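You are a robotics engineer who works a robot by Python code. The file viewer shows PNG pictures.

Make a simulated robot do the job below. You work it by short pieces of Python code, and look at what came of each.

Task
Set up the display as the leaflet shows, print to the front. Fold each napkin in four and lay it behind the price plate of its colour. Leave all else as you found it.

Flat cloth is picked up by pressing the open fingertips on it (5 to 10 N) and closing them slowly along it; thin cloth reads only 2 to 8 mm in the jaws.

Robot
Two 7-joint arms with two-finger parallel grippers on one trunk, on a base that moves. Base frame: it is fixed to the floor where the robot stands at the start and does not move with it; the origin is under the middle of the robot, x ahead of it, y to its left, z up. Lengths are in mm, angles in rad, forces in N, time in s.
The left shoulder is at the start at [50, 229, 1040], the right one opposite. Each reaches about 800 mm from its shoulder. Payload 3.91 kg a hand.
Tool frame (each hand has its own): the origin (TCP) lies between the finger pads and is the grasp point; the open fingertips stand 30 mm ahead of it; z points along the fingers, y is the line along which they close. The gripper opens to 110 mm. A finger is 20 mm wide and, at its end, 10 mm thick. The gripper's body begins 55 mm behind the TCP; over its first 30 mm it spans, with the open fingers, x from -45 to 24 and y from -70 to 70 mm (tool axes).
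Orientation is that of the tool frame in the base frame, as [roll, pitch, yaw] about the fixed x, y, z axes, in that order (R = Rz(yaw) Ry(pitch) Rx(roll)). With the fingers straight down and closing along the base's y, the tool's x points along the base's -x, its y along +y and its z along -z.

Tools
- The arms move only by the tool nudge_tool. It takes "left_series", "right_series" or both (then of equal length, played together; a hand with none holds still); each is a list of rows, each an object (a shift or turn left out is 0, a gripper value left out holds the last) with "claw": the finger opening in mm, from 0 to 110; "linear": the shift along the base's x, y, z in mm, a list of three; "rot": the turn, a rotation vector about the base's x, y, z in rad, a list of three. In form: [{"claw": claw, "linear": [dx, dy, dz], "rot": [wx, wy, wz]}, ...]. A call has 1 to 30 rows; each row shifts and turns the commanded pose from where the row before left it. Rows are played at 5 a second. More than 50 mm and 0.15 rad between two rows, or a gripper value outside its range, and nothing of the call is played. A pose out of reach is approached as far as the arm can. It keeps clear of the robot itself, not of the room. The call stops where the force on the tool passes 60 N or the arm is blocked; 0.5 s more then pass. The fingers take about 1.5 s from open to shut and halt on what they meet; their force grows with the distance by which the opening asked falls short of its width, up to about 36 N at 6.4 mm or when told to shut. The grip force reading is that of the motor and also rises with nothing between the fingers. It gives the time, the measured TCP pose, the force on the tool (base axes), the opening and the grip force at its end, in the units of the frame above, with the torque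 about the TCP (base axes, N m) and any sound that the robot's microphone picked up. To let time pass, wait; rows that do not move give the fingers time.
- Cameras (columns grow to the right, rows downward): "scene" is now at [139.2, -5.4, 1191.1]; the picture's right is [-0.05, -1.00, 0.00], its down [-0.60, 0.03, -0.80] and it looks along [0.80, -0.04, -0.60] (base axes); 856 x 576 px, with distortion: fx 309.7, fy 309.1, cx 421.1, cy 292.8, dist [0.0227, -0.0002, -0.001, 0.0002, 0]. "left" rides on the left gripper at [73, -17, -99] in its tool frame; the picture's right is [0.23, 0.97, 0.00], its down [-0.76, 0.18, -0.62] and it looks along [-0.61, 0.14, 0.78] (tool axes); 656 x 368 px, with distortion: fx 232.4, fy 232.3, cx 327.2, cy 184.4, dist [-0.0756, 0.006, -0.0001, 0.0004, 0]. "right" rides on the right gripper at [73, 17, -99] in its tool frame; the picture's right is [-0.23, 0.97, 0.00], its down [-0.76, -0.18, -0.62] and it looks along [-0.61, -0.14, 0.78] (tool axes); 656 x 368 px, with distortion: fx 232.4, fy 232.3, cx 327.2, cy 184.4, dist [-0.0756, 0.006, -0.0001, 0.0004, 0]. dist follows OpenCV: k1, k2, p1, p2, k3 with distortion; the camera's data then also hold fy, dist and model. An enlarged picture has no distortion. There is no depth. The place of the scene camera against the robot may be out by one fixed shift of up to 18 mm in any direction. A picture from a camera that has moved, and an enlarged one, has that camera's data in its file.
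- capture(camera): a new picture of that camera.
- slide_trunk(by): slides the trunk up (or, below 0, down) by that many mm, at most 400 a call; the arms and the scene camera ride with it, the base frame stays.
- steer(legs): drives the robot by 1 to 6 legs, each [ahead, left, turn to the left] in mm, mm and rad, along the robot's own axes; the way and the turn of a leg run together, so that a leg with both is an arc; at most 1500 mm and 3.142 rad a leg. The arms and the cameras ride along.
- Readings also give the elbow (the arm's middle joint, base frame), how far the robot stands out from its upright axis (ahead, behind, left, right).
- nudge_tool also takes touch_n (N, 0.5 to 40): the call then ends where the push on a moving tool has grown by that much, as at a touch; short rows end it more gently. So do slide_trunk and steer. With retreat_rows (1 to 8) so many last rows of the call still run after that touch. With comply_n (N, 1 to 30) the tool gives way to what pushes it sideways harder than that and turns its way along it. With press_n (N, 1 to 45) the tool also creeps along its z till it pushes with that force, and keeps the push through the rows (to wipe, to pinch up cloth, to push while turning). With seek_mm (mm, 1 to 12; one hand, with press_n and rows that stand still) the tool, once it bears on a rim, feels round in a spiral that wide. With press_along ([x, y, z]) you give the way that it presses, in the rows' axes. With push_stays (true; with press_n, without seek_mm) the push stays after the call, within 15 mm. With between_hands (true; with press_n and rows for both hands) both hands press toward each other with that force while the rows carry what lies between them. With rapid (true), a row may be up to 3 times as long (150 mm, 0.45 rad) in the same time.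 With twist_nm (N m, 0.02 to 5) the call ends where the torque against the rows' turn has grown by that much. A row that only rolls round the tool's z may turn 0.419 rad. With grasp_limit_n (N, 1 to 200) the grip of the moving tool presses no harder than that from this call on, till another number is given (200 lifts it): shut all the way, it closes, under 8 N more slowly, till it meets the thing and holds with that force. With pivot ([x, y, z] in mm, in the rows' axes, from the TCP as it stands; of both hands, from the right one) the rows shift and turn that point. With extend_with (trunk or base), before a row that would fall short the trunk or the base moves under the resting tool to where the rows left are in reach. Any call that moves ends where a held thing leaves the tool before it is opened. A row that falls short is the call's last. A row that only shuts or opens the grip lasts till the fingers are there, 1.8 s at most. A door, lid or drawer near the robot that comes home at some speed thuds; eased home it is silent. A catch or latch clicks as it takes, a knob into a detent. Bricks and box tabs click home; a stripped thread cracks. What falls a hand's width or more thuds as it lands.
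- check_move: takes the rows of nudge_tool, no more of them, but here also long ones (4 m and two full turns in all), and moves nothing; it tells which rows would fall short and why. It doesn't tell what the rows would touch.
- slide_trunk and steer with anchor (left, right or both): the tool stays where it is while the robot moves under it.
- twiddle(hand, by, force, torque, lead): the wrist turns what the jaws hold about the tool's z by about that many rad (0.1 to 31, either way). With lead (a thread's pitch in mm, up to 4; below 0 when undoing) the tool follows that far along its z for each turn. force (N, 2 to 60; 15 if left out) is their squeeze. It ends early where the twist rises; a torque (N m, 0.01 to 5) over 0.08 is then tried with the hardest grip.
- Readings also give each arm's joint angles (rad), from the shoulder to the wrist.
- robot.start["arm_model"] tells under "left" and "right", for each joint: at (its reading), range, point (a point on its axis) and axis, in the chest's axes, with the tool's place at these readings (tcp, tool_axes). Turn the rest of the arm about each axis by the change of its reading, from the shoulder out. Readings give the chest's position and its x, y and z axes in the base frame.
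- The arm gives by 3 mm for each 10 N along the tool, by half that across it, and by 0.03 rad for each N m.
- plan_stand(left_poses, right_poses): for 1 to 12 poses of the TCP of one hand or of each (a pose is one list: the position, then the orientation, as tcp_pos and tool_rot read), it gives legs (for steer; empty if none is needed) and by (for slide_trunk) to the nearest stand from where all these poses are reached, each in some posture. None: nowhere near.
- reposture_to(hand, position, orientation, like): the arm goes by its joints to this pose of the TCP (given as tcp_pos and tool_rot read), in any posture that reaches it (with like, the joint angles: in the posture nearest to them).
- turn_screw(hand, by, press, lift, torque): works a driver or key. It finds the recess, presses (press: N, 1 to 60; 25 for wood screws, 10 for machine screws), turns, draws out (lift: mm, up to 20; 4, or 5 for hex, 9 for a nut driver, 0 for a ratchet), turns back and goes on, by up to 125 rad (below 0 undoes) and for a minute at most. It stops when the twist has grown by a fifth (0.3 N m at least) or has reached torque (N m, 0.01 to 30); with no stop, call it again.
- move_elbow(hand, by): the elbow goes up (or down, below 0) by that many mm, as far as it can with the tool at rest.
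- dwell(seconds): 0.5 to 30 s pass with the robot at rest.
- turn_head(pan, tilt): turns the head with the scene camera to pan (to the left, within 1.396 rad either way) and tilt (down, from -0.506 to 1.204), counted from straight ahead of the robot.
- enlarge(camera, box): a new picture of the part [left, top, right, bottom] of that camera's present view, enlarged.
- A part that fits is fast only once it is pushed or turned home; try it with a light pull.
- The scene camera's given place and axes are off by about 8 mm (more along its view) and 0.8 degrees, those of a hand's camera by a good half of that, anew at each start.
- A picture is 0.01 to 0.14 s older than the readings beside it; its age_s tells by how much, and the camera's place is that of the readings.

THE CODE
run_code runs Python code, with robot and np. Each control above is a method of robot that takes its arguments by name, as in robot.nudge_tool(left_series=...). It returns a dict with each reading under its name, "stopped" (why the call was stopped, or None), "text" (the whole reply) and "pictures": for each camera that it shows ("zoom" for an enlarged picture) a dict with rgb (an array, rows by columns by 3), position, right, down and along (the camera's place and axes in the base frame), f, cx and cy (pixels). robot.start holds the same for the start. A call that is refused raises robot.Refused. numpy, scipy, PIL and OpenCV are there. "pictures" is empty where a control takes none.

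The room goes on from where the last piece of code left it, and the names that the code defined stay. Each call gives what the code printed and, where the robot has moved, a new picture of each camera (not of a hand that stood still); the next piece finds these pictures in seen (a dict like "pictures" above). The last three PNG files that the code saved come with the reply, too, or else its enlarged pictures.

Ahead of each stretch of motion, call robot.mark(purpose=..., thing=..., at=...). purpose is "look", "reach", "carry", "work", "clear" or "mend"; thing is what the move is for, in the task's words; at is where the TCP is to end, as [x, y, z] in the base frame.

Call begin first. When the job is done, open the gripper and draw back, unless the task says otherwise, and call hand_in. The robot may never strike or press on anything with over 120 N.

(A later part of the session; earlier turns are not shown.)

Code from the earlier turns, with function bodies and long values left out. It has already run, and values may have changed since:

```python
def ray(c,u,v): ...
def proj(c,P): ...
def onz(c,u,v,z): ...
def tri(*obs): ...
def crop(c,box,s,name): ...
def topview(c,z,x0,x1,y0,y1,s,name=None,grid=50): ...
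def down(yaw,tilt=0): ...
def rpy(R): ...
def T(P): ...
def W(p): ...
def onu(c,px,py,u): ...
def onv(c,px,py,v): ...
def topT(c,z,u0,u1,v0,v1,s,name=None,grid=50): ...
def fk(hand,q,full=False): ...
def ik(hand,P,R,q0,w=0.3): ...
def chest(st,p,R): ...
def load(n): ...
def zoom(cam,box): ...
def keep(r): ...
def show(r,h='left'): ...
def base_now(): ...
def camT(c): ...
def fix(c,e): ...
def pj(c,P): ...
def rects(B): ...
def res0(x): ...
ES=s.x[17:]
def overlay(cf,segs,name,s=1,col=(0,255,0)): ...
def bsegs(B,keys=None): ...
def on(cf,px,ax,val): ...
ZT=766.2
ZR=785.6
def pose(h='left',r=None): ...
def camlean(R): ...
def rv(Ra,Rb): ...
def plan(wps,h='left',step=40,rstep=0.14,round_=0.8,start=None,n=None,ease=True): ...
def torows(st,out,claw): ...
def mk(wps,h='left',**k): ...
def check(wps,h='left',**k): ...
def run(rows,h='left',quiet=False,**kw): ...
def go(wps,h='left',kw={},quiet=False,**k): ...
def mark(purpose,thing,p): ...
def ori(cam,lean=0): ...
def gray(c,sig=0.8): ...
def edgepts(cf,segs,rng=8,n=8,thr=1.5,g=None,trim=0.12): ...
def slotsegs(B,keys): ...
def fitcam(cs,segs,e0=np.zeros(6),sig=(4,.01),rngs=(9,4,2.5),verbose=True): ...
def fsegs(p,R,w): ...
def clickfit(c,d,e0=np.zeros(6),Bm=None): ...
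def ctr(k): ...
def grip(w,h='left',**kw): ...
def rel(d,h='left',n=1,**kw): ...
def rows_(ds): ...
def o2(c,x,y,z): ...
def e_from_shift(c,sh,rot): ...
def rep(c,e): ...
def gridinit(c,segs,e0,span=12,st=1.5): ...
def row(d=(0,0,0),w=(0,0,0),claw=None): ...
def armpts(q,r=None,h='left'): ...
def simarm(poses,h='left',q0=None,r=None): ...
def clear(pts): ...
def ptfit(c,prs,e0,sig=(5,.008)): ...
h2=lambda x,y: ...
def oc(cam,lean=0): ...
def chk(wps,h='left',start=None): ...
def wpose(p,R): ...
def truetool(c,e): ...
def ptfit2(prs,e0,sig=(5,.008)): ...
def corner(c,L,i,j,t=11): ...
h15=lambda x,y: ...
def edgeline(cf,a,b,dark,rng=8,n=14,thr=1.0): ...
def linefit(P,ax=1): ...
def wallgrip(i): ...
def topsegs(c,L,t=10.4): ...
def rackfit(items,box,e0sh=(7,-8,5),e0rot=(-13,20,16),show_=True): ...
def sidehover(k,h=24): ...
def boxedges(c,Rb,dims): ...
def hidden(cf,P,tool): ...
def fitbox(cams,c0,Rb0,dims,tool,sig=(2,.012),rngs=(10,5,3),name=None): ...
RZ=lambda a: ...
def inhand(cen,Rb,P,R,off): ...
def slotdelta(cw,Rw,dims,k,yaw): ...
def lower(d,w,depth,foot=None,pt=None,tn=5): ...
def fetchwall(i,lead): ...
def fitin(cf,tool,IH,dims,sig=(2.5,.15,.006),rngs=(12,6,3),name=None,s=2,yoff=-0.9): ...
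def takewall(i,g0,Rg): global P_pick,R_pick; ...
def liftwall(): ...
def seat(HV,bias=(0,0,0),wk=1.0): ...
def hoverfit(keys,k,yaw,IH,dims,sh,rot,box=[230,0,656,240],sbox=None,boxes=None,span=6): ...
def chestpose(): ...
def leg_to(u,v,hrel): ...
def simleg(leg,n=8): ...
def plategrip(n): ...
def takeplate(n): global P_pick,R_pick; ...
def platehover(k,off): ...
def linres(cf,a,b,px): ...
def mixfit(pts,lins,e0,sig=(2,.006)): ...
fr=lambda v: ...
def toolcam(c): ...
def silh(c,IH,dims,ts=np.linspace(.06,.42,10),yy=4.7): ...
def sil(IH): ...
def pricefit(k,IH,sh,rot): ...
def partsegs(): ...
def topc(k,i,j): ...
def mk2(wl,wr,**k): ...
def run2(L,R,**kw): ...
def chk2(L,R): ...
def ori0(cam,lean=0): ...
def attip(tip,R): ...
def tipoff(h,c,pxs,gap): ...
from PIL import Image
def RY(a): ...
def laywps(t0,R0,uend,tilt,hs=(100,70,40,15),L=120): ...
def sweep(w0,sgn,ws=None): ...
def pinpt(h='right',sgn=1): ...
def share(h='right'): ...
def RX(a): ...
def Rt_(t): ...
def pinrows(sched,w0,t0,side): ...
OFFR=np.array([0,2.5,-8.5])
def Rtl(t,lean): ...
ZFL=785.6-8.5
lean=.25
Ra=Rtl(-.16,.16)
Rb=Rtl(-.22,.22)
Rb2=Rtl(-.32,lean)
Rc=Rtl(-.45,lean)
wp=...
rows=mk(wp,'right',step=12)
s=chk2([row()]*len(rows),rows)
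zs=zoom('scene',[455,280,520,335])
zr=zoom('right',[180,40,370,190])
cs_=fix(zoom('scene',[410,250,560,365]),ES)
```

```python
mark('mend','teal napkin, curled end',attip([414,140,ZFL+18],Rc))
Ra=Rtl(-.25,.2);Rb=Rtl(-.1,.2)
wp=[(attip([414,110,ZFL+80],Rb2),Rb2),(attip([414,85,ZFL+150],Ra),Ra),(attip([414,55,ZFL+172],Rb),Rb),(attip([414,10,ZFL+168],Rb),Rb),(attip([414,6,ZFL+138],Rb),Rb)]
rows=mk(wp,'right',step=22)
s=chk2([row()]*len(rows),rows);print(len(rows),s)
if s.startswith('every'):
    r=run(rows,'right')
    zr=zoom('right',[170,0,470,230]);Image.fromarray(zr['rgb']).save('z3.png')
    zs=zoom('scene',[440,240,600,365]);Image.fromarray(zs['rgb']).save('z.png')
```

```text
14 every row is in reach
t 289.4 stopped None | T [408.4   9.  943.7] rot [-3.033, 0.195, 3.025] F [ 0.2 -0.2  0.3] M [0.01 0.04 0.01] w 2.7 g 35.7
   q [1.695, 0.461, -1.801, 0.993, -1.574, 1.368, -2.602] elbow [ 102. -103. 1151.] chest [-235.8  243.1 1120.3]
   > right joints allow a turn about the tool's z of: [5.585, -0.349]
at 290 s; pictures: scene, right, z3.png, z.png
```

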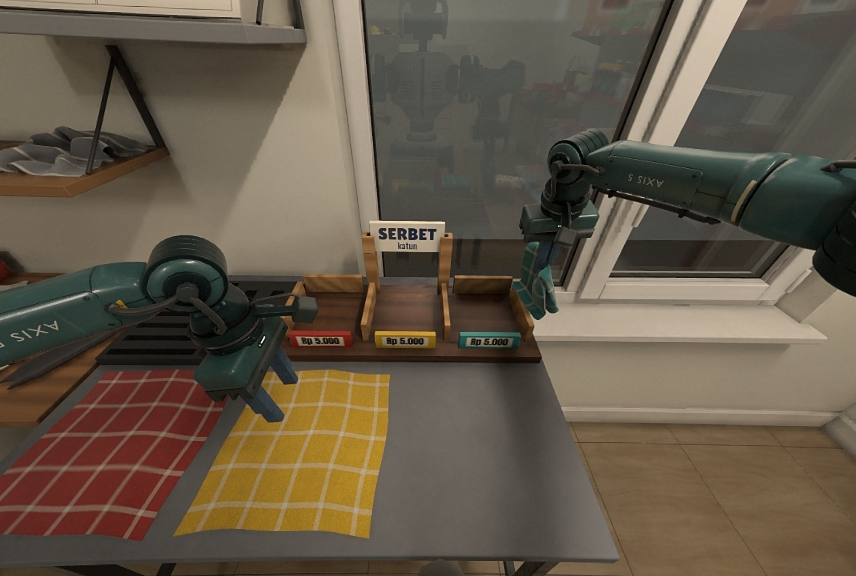

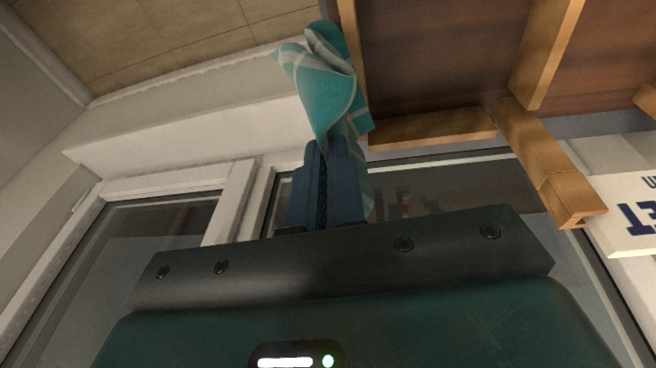

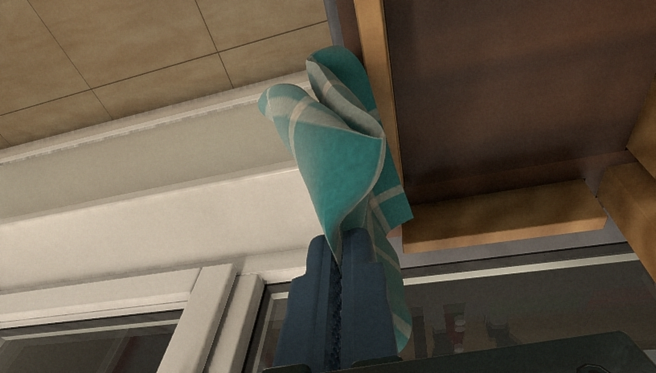

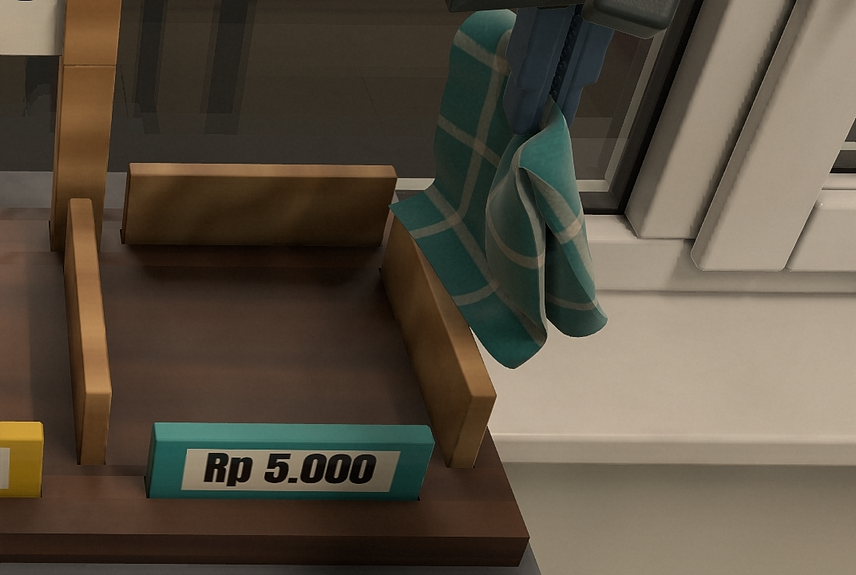

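```python
Ra=Rtl(-.1,.18);Rb=Rtl(-.25,.2);Rb2=Rtl(-.38,.23);Rc=Rtl(-.45,.25)
wp=[(attip([414,-20,ZFL+136],Ra),Ra),(attip([414,-18,ZFL+114],Ra),Ra),(attip([414,10,ZFL+110],Ra),Ra),(attip([414,45,ZFL+106],Rb),Rb),(attip([414,76,ZFL+88],Rb2),Rb2),(attip([414,100,ZFL+58],Rc),Rc),(attip([414,116,ZFL+32],Rc),Rc),(attip([414,144,ZFL+19],Rc),Rc)]
rows=mk(wp,'right',step=14)
s=chk2([row()]*len(rows),rows);print(len(rows),s)
if s.startswith('every'):
    r=run(rows,'right')
    zr=zoom('right',[170,0,470,230]);Image.fromarray(zr['rgb']).save('z3.png')
    zs=zoom('scene',[440,270,545,345]);Image.fromarray(zs['rgb']).save('z.png')
```

```text
20 every row is in reach
t 294.2 stopped None | T [406.3 156.2 822. ] rot [-2.681, 0.227, 3.121] F [0.1 0.  0.4] M [ 0.07  0.02 -0.01] w 2.7 g 35.4
   q [1.44, -0.141, -1.984, 0.51, -1.805, 1.354, -2.424] elbow [ 116.   79. 1072.] chest [-235.8  243.1 1120.3]
   > right joints allow a turn about the tool's z of: [5.411, -0.524]
at 294 s; pictures: scene, right, z3.png, z.png
```

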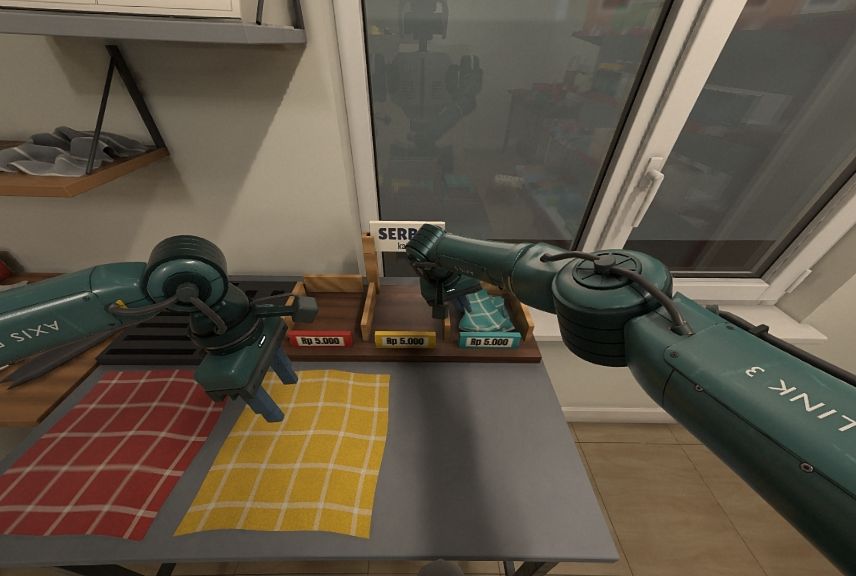

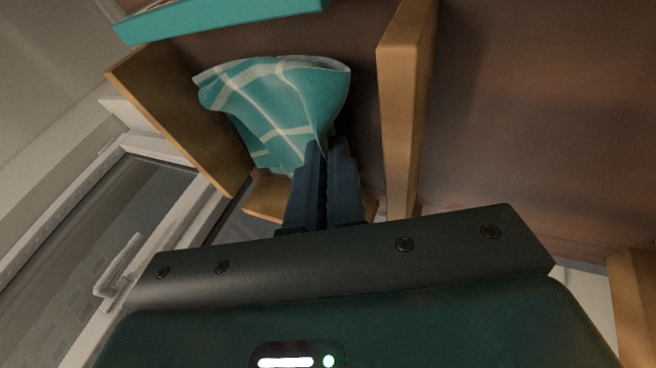

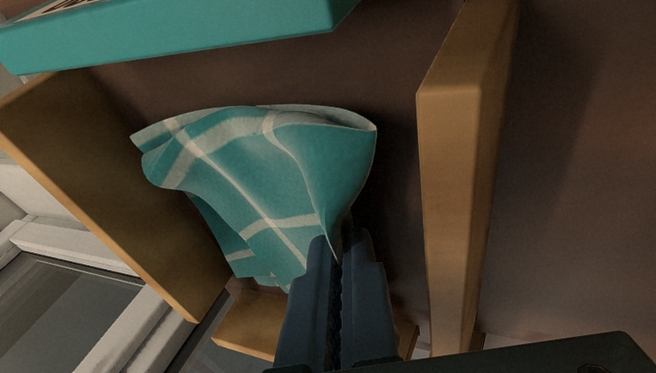

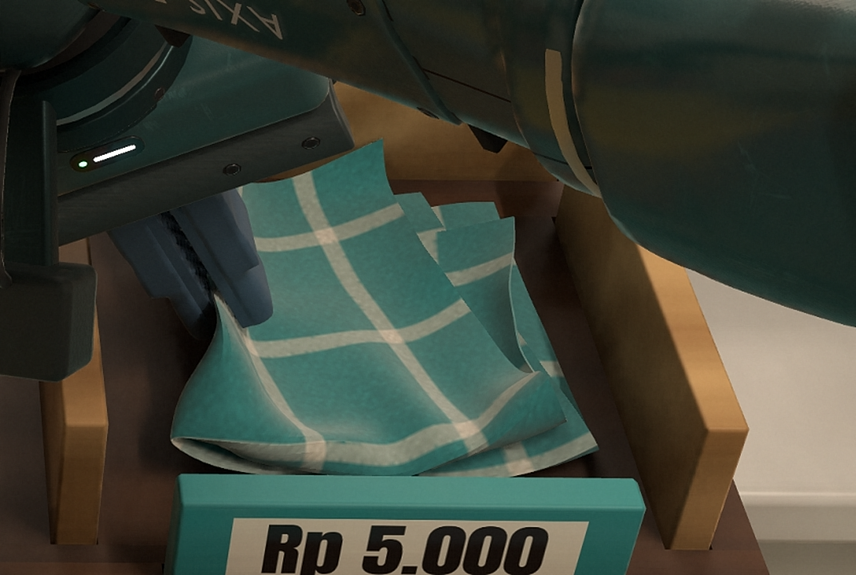

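```python
p,R=pose('right');y=R[:,1]*np.sign(R[1,1])
mark('clear','teal napkin',p+[-25,15,75])
r=run([row((0,0,-6)),row(-y*3,claw=14),row(-y*5,claw=28),row(claw=28)],'right',quiet=True)
p,R=pose('right')
Rq_=Rtl(-.25,.25)
r=go([(p-R[:,2]*35,None),(p+[-25,12,75],Rq_)],'right',step=22)
zr=zoom('right',[170,0,470,230]);Image.fromarray(zr['rgb']).save('z3.png')
zs=zoom('scene',[440,270,545,345]);Image.fromarray(zs['rgb']).save('z.png')
```

```text
t 297.0 stopped None | T [381.1 160.7 895.7] rot [-2.885, 0.241, 3.067] F [ 0.5 -0.   0.5] M [ 0.02  0.07 -0.03] w 27.9 g 0.1
   q [1.63, 0.127, -1.868, 1.004, -1.719, 1.393, -2.246] elbow [ 126.   -3. 1133.] chest [-235.9  243.  1120.3]
   > right joints allow a turn about the tool's z of: [5.236, -0.698]
at 297 s; pictures: scene, right, z3.png, z.png
```

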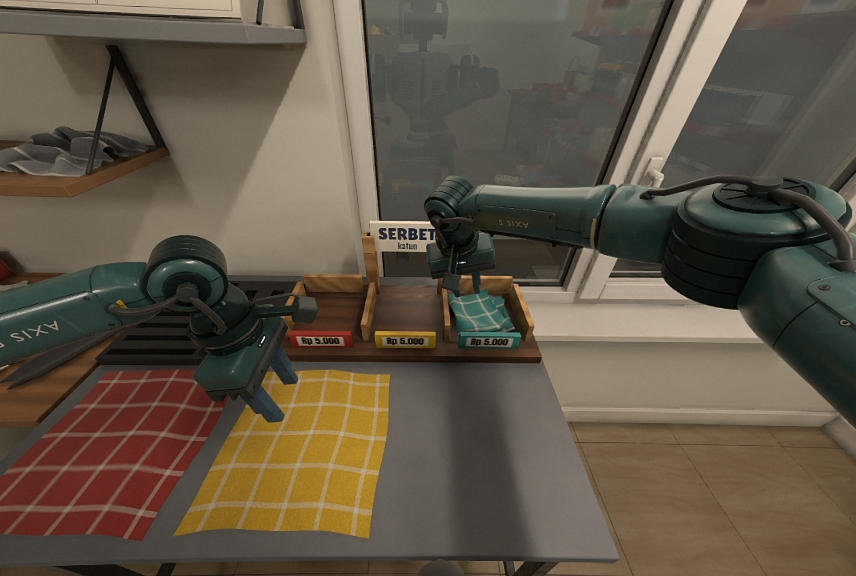

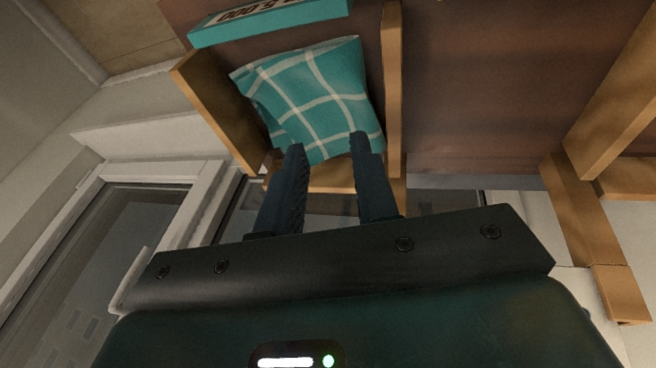

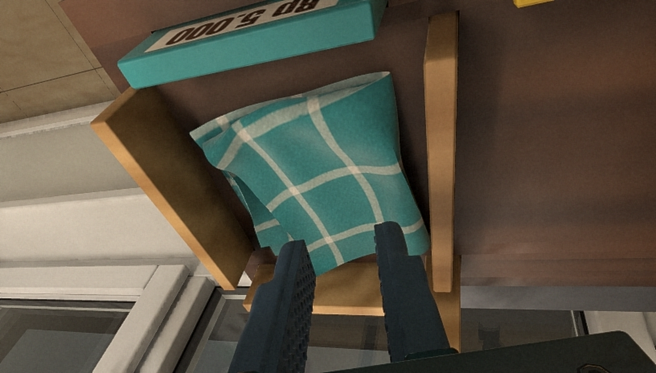

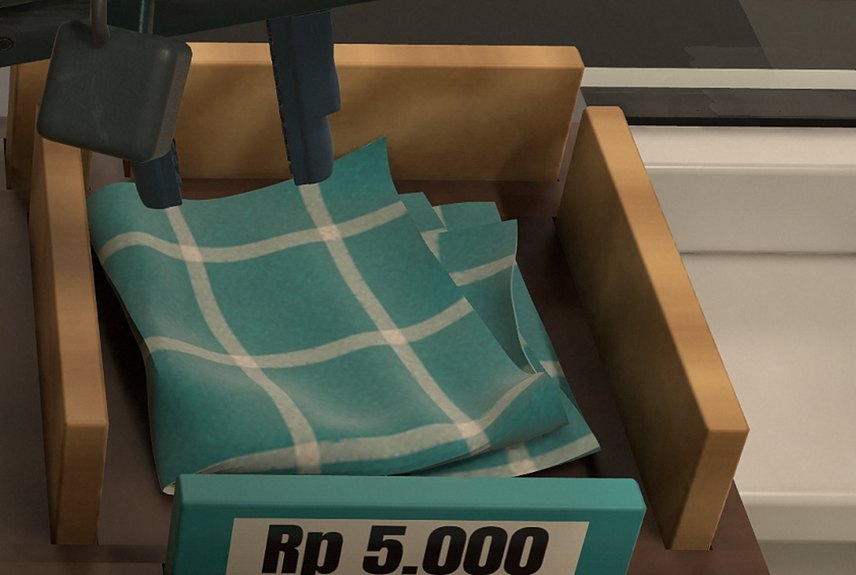

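```python
cs_=fix(zs,ES);cr2=fix(zr,np.zeros(6));cr2['position']=cr2['position']-OFFR
for nm,a,b in [('top back corner',(386,137),(313,277)),('cross a',(329,233),(325,236)),('cross b',(190,252),None),('cross c',(244,362),(357,169)),('cross d',(394,337),(291,191)),('low front right',(599,450),(190,134)),('centre',(166,492),(390,72)),('inner up corner',(516,220),(260,247)),('fold back',(90,198),(429,252))]:
    if b is None: continue
    P,e=tri((cs_,*a),(cr2,*b));print(nm,(P-[0,0,ZR]).round(1),e)
for px in [(495,202),(421,192)]: print(px,on(cs_,px,2,ZR+3).round(1))
topview(cs_,ZR+6,320,520,10,210,4,'top.png',grid=10)
topview(cr2,ZR+6,320,520,10,210,4,'top_right.png',grid=10)
```

```text
top back corner [498.9  85.8  17. ] [2.1, 2.1]
cross a [445.3 112.4  23.2] [1.3, 1.3]
cross c [404.  140.9   9.5] [0.9, 0.9]
cross d [414.1  95.4  11.4] [0.0, 0.0]
low front right [369.4  45.5  11. ] [0.2, 0.2]
centre [356.7 166.3   5. ] [0.1, 0.1]
inner up corner [462.8  51.1  14.7] [1.2, 1.2]
fold back [460.3 182.6  24.4] [0.2, 0.2]
(495, 202) [487.5  50.4 788.6]
(421, 192) [492.   73.2 788.6]
at 297 s; pictures: top.png, top_right.png
```

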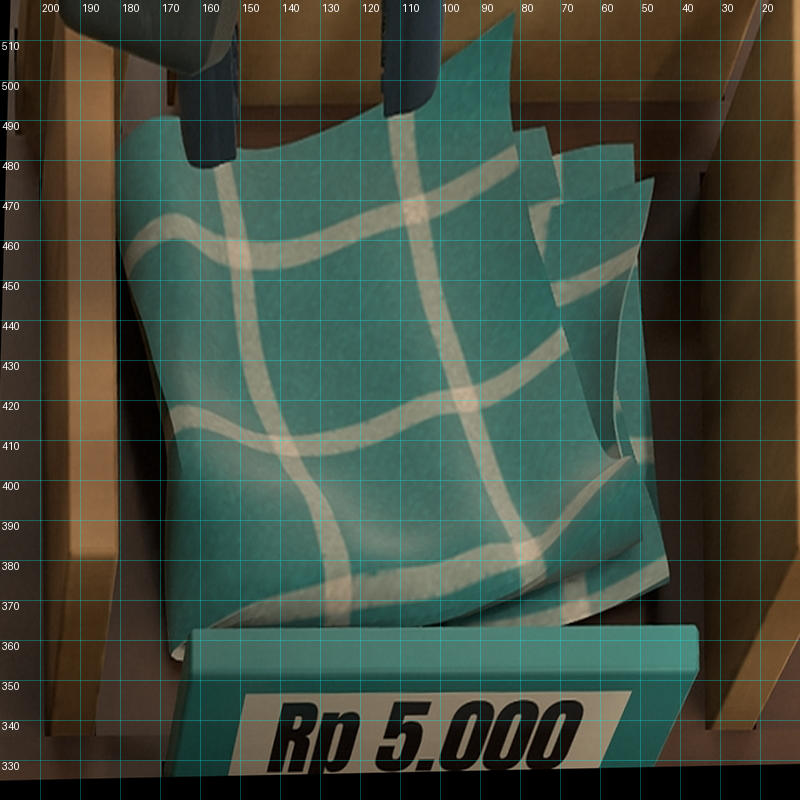

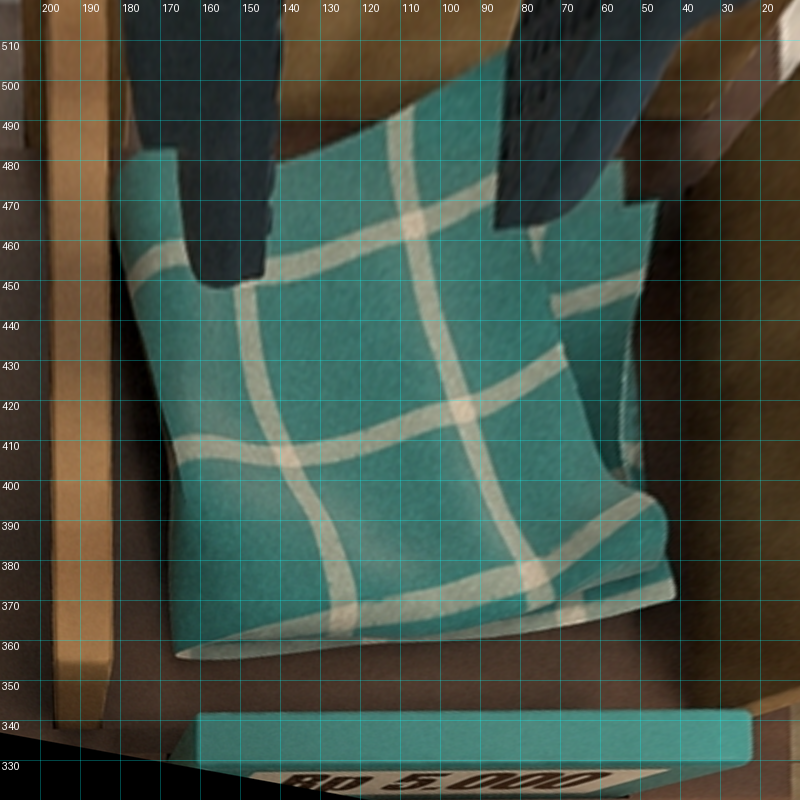

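```python
Rs1=Rtl(.12,.25)
mark('work','teal napkin, smooth the top layer',attip([462,84,ZFL+4],Rs1))
wp=[(attip([455,120,ZFL+62],Rtl(0,.25)),Rtl(0,.25)),(attip([467,112,ZFL+36],Rs1),Rs1),(attip([467,111,ZFL+11],Rs1),Rs1)]
rows=mk(wp,'right',step=26)
for x in rows: x['claw']=0.
s=chk2([row()]*len(rows),rows);print(len(rows),s)
if s.startswith('every'):
    r=run(rows,'right',quiet=True)
    r=run([row(claw=0)]*5,'right',press_n=3)
    zs=zoom('scene',[440,270,545,345]);Image.fromarray(zs['rgb']).save('z0.png')
    r=run([row((-1.2,-5,0))]*5+[row()],'right',press_n=3)
    zr=zoom('right',[170,0,470,230]);Image.fromarray(zr['rgb']).save('z3.png')
    zs=zoom('scene',[440,270,545,345]);Image.fromarray(zs['rgb']).save('z.png')
```

```text
7 every row is in reach
t 300.0 stopped None | T [457.  108.2 811.5] rot [3.021, 0.248, 2.969] F [ 0.5 -0.1  0.7] M [0.01 0.09 0.02] w 0.0 g 28.0
   q [1.37, -0.037, -1.655, 0.148, -1.457, 1.094, -2.944] elbow [ 119.   48. 1056.] chest [-236.   242.9 1118.7]
   > right hand out of reach, approached as far as the arm can: row 4 (row 4: the arm is stretched; short by 0.0 mm and 0.0 rad)
   > right joints allow a turn about the tool's z of: [0.0, 0.0]
t 301.0 stopped None | T [456.6 101.9 809.9] rot [3.021, 0.246, 2.964] F [ 0.6 -0.2  0.7] M [0.02 0.09 0.01] w 0.0 g 27.9
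   q [1.374, 0.021, -1.667, 0.248, -1.47, 1.086, -2.892] elbow [ 120.   30. 1056.] chest [-236.   242.9 1118.7]
   > right hand out of reach, approached as far as the arm can: row 2 (row 2: joint 4, 7 at its end (1 is at the shoulder); short by 3.0 mm and 0.0 rad)
   > right joints allow a turn about the tool's z of: [5.934, 0.0]
at 301 s; pictures: scene, right, z0.png, z3.png, z.png
```

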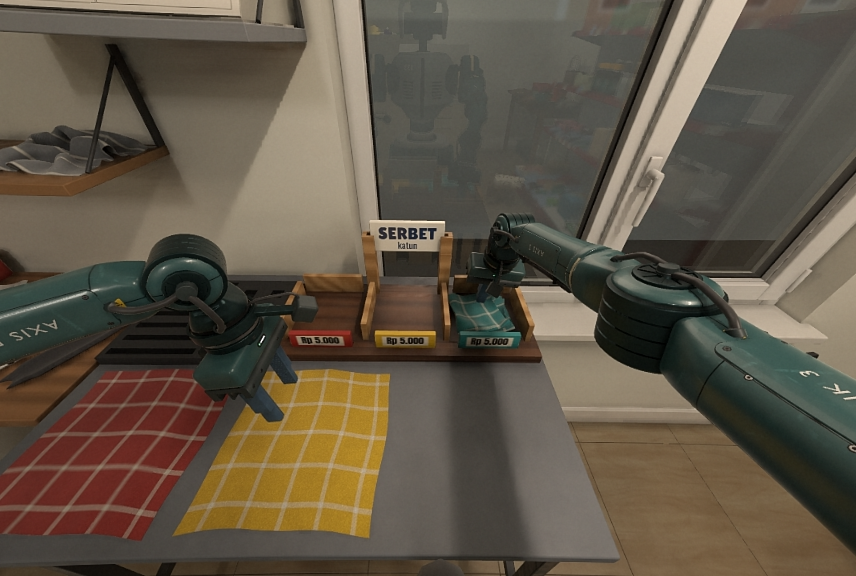

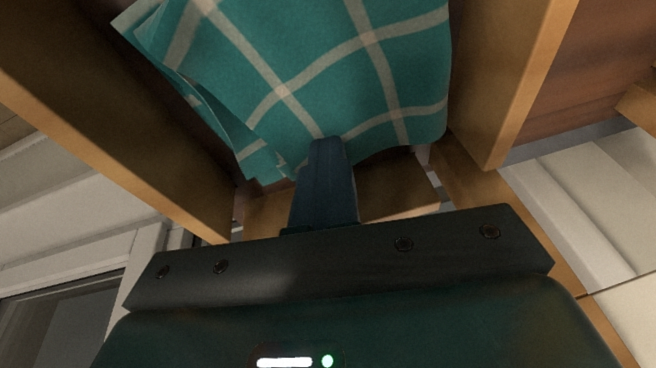

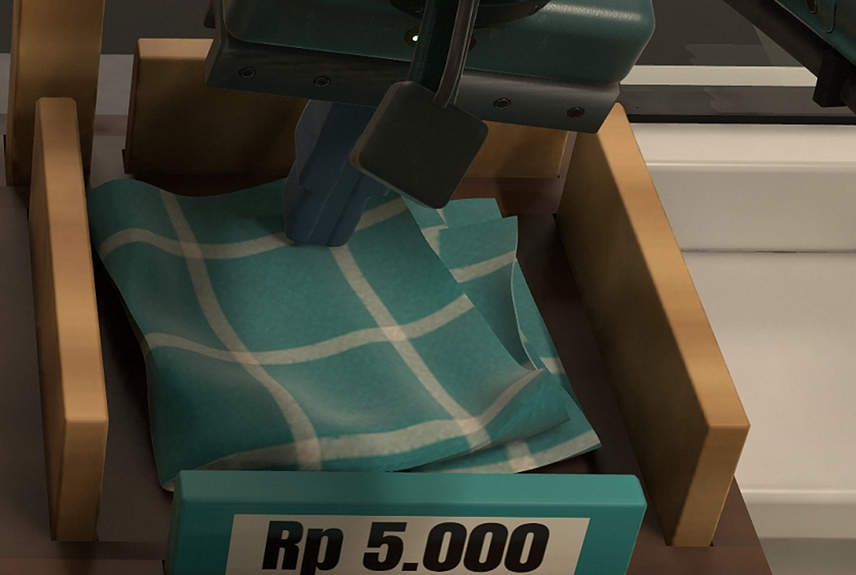

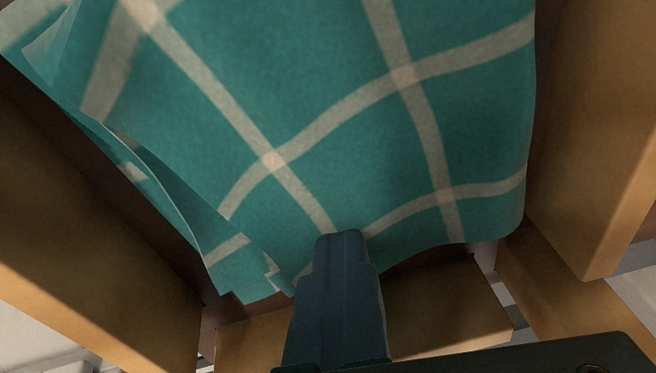

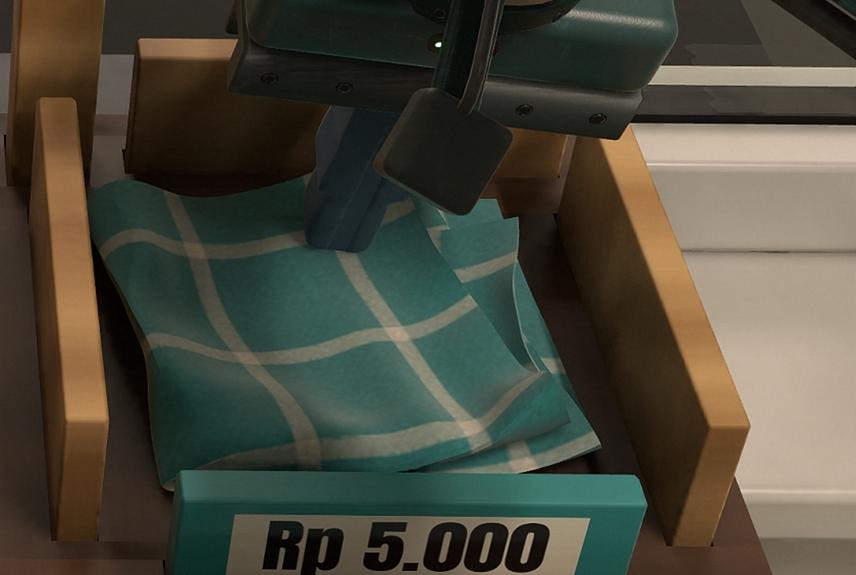

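```python
p,R=pose('right');tp=p+R[:,2]*30;print(tp)
Rs2=Rtl(0.0,.36)
wp=[(attip(tp+[0,2,1],Rs2),Rs2)]
rows=mk(wp,'right',step=10,rstep=.08)
s=chk2([row()]*(len(rows)+2),rows+[row((0,0,-6)),row((-6,-28,0))]);print(len(rows),s)
if s.startswith('every'):
    r=run(rows,'right',quiet=True)
    r=run([row(claw=0)]*5,'right',press_n=3.5)
    r=run([row((-1.2,-5,0))]*5+[row()],'right',press_n=3.5)
    zr=zoom('right',[170,0,470,230]);Image.fromarray(zr['rgb']).save('z3.png')
    zs=zoom('scene',[440,270,545,345]);Image.fromarray(zs['rgb']).save('z.png')
```

```text
[463.97 105.23 781.01]
4 every row is in reach
t 303.3 stopped None | T [454.1 106.4 808.2] rot [3.141, 0.365, 3.009] F [-0.1 -0.7  3.9] M [-0.01  0.13  0.01] w 0.0 g 28.3
   q [1.412, 0.15, -1.808, 0.62, -1.646, 0.976, -2.58] elbow [ 122.  -10. 1065.] chest [-236.4  243.  1118.7]
   > right joints allow a turn about the tool's z of: [5.585, -0.349]
t 304.7 stopped None | T [448.7  82.9 808.1] rot [3.14, 0.365, 3.009] F [0.4 1.2 4.3] M [0.01 0.08 0.  ] w 0.0 g 28.0
   q [1.424, 0.241, -1.817, 0.728, -1.66, 0.963, -2.559] elbow [ 118.  -37. 1069.] chest [-236.4  243.1 1118.7]
   > right joints allow a turn about the tool's z of: [5.585, -0.349]
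at 305 s; pictures: scene, right, z3.png, z.png
```

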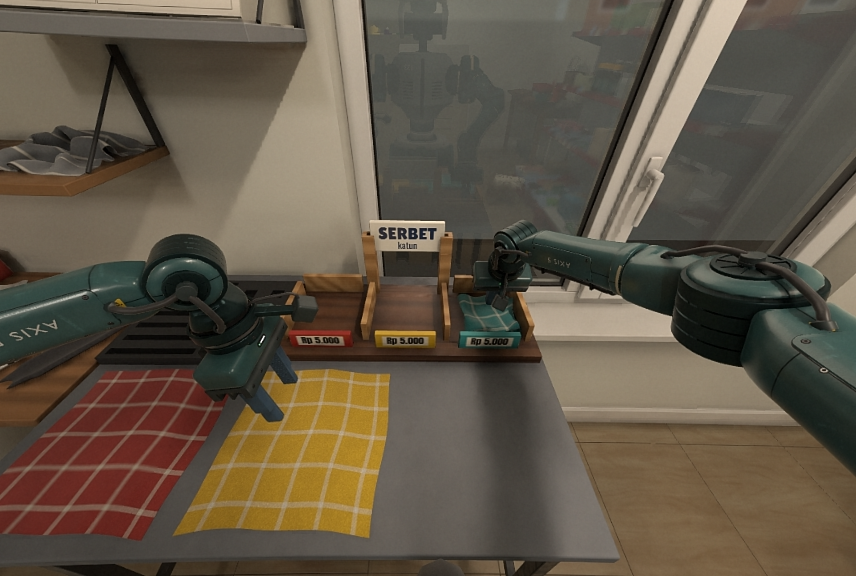

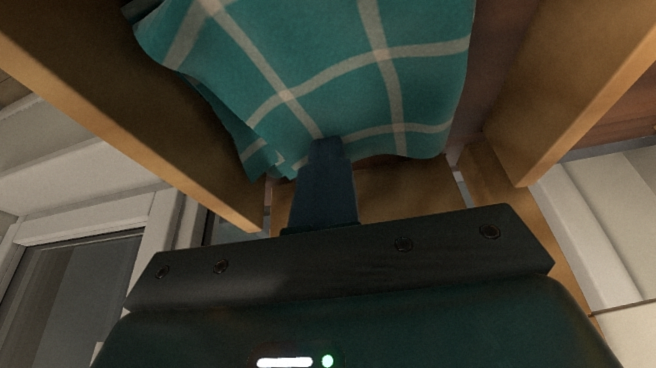

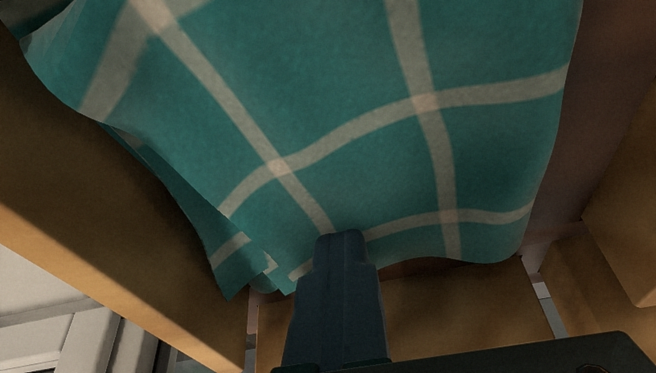

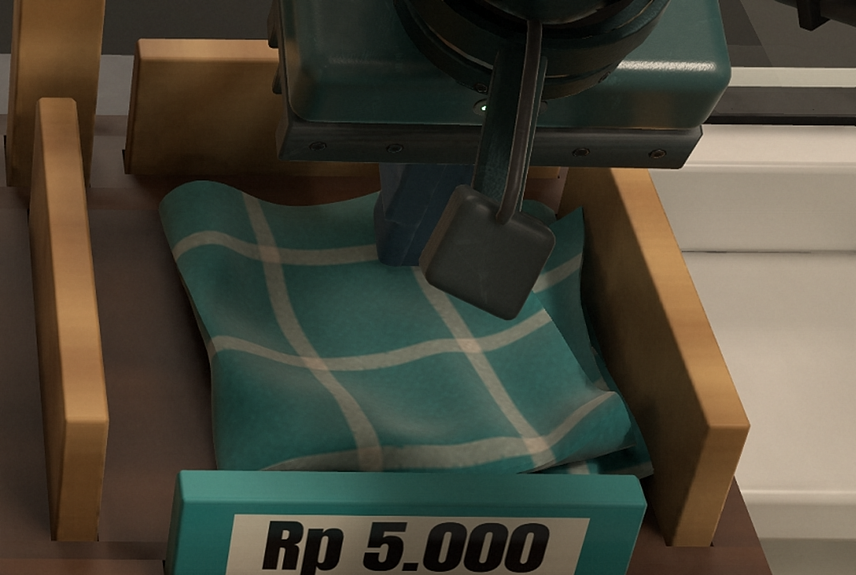

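```python
r=run([row((0,0,3.6)),row((0,-5,0)),row((-1,-6,0)),row((-1,-6,0)),row((0,-3,0))],'right')
zs=zoom('scene',[440,270,545,345]);Image.fromarray(zs['rgb']).save('z0.png')
p,R=pose('right')
mark('clear','teal napkin',p+[-70,45,85])
r=go([(p+[-4,3,30],None),(p+[-70,45,85],Rtl(0,.2))],'right',step=25)
zr=zoom('right',[200,20,470,230]);Image.fromarray(zr['rgb']).save('z3.png')
zs=zoom('scene',[440,270,545,345]);Image.fromarray(zs['rgb']).save('z.png')
```

```text
t 306.0 stopped None | T [446.2  61.2 809.4] rot [3.141, 0.363, 3.009] F [0.4 0.4 0.7] M [-0.01  0.06  0.  ] w 0.0 g 28.3
   q [1.433, 0.3, -1.817, 0.777, -1.66, 0.96, -2.569] elbow [ 115.  -56. 1072.] chest [-236.1  242.9 1118.7]
   > right joints allow a turn about the tool's z of: [5.585, -0.349]
t 307.9 stopped None | T [376.1 105.6 894.4] rot [-3.141, 0.204, 3.006] F [0.6 0.1 0.3] M [-0.02  0.08  0.  ] w 0.0 g 28.4
   q [1.621, 0.398, -1.798, 1.169, -1.593, 1.253, -2.342] elbow [ 111.  -85. 1129.] chest [-236.   242.9 1118.7]
   > right joints allow a turn about the tool's z of: [5.236, -0.524]
at 308 s; pictures: scene, right, z0.png, z3.png, z.png
```

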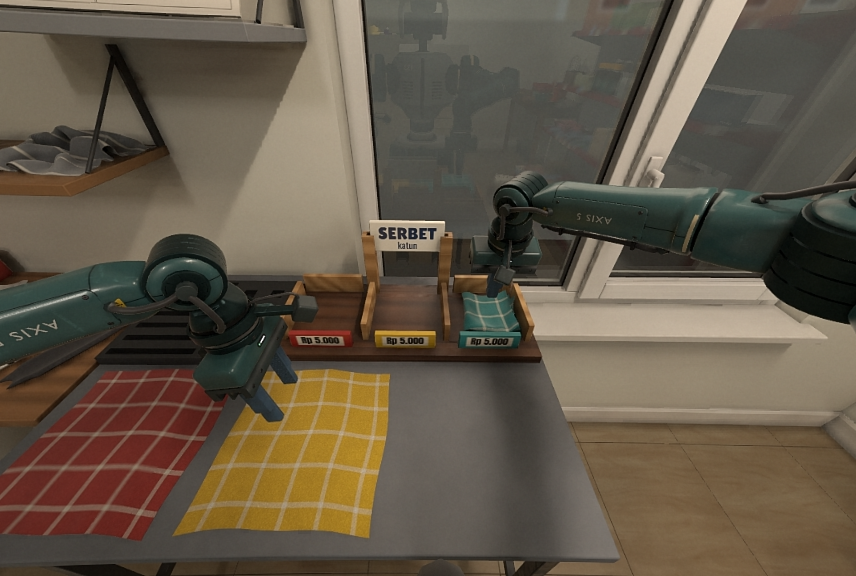

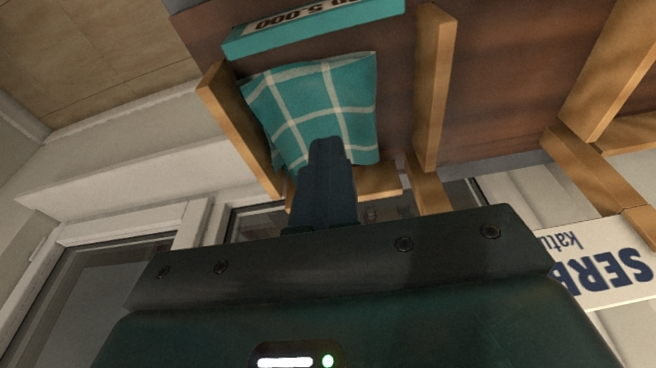

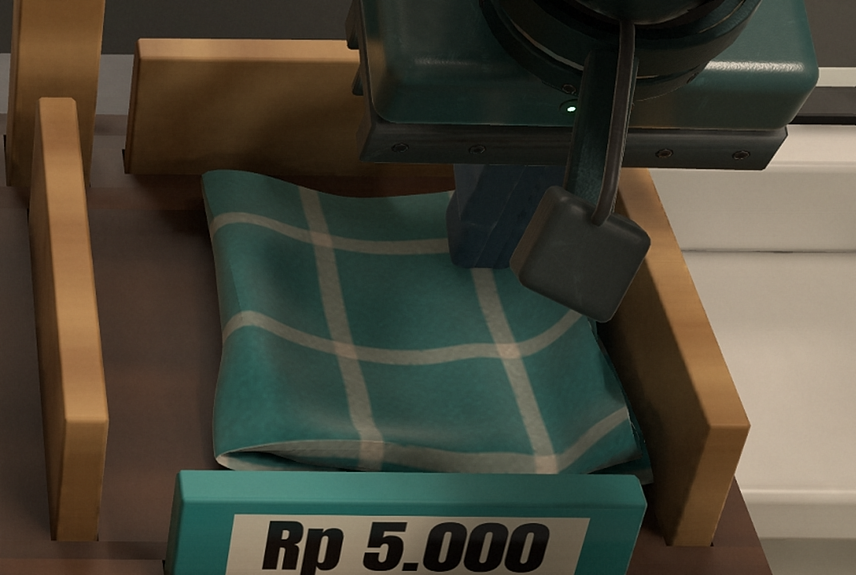

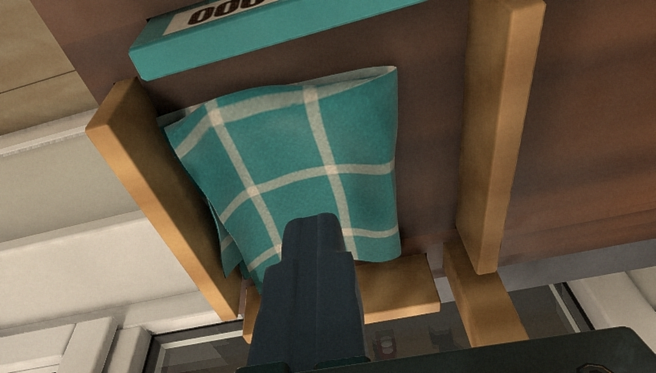

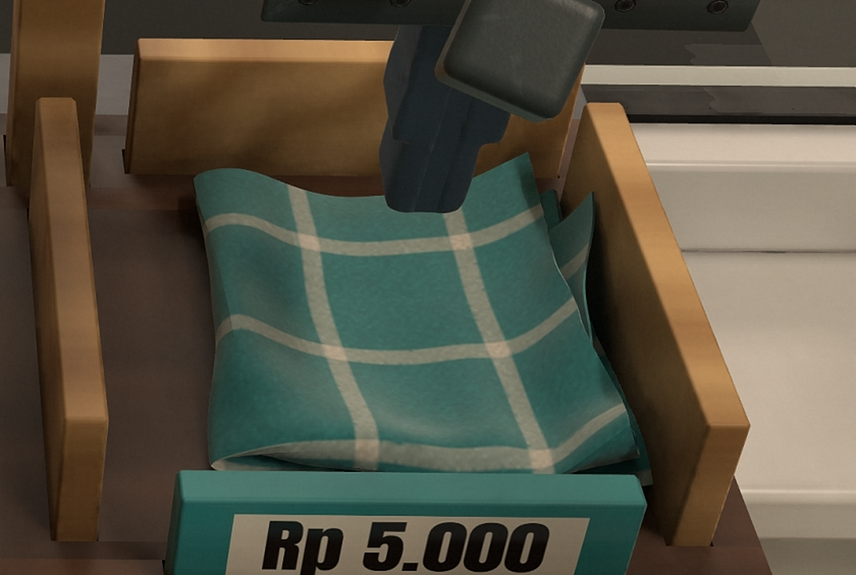

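```python
print(chestpose())
leg=leg_to(-236,500,0);print(leg,simleg(leg))
cf=fix(zoom('scene',[150,350,420,560]),ES)
topview(cf,ZT+2,0,300,280,580,3,'top.png',grid=50)
```

```text
[300.2, -56.0, -0.12734424415818232]
base [-236.  243.] 0.01 left [150. 449. 890.] right [376. 106. 894.]
base [-236.  275.] 0.01 left [150. 481. 890.] right [376. 137. 894.]
base [-236.  307.] 0.01 left [150. 512. 890.] right [376. 168. 894.]
base [-236.  339.] 0.01 left [150. 544. 890.] right [375. 200. 894.]
base [-236.  371.] 0.0 left [151. 576. 890.] right [375. 231. 894.]
base [-236.  404.] 0.0 left [151. 607. 890.] right [375. 263. 894.]
base [-236.  436.] 0.0 left [151. 639. 890.] right [375. 294. 894.]
base [-236.  468.] 0.0 left [151. 671. 890.] right [375. 326. 894.]
base [-236.  500.] 0.0 left [152. 702. 890.] right [375. 357. 894.]
[1.1688176183029833, 257.0699091166272, -0.009255755841817592] None
at 308 s; pictures: top.png
```

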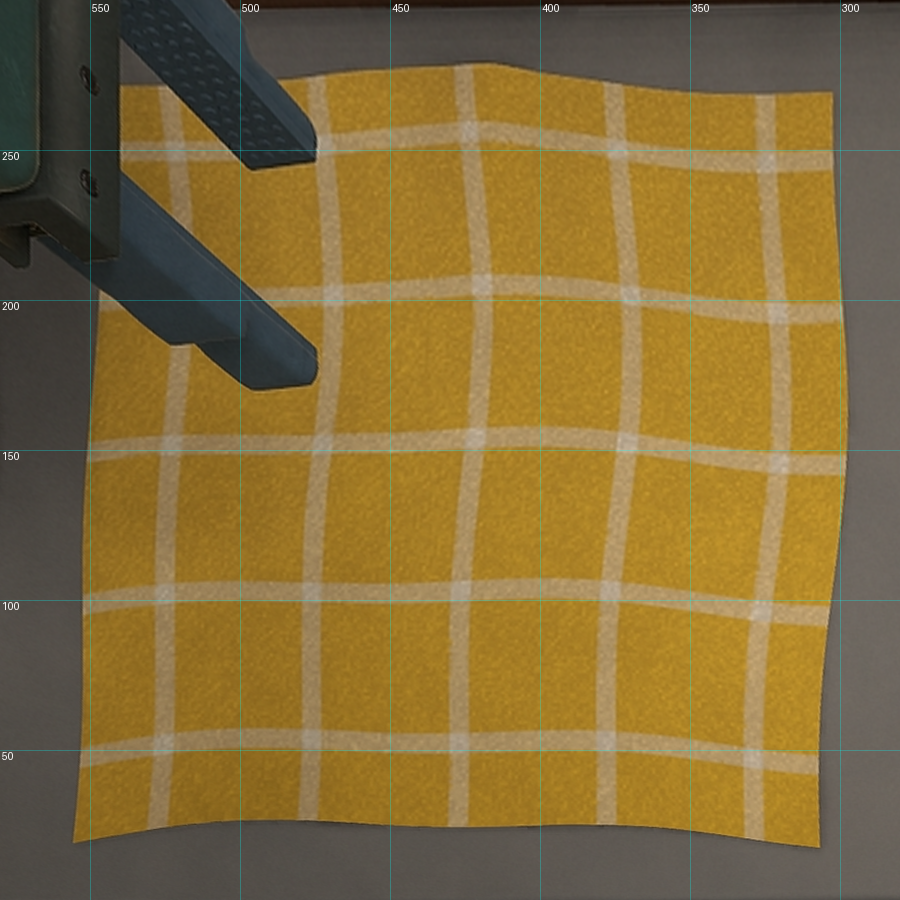

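```python
mark('reach','yellow napkin',[150,530,804])
r=keep(robot.steer(legs=[leg]));show(r,'left');show(r,'right')
cf=fix(robot.capture(camera='scene')['pictures']['scene'],ES)
overlay(cf,partsegs(),'ov.png',2)
cf=fix(zoom('scene',[330,350,620,560]),ES)
topview(cf,ZT+2,0,320,280,620,3,'top.png',grid=50)
```

```text
t 310.6 stopped None | T [151.5 703.1 889.4] rot [-3.138, -0.155, -1.714] F [ 0.1  0.1 -0.2] M [-0.    0.02  0.  ] w 48.1 g 0.0
   q [1.19, 1.009, -1.267, 2.094, -1.679, 1.515, -0.529] elbow [ -16.  981. 1057.] chest [-236.2  500.8 1118.9]
t 310.6 stopped None | T [374.4 358.4 894.6] rot [-3.14, 0.204, 2.997] F [0.7 0.2 0.6] M [-0.02  0.1   0.  ] w 0.0 g 28.1
   q [1.623, 0.396, -1.798, 1.169, -1.593, 1.255, -2.34] elbow [ 107.  170. 1129.] chest [-236.2  500.8 1118.9]
at 311 s; pictures: scene, right, left, ov.png, top.png
```

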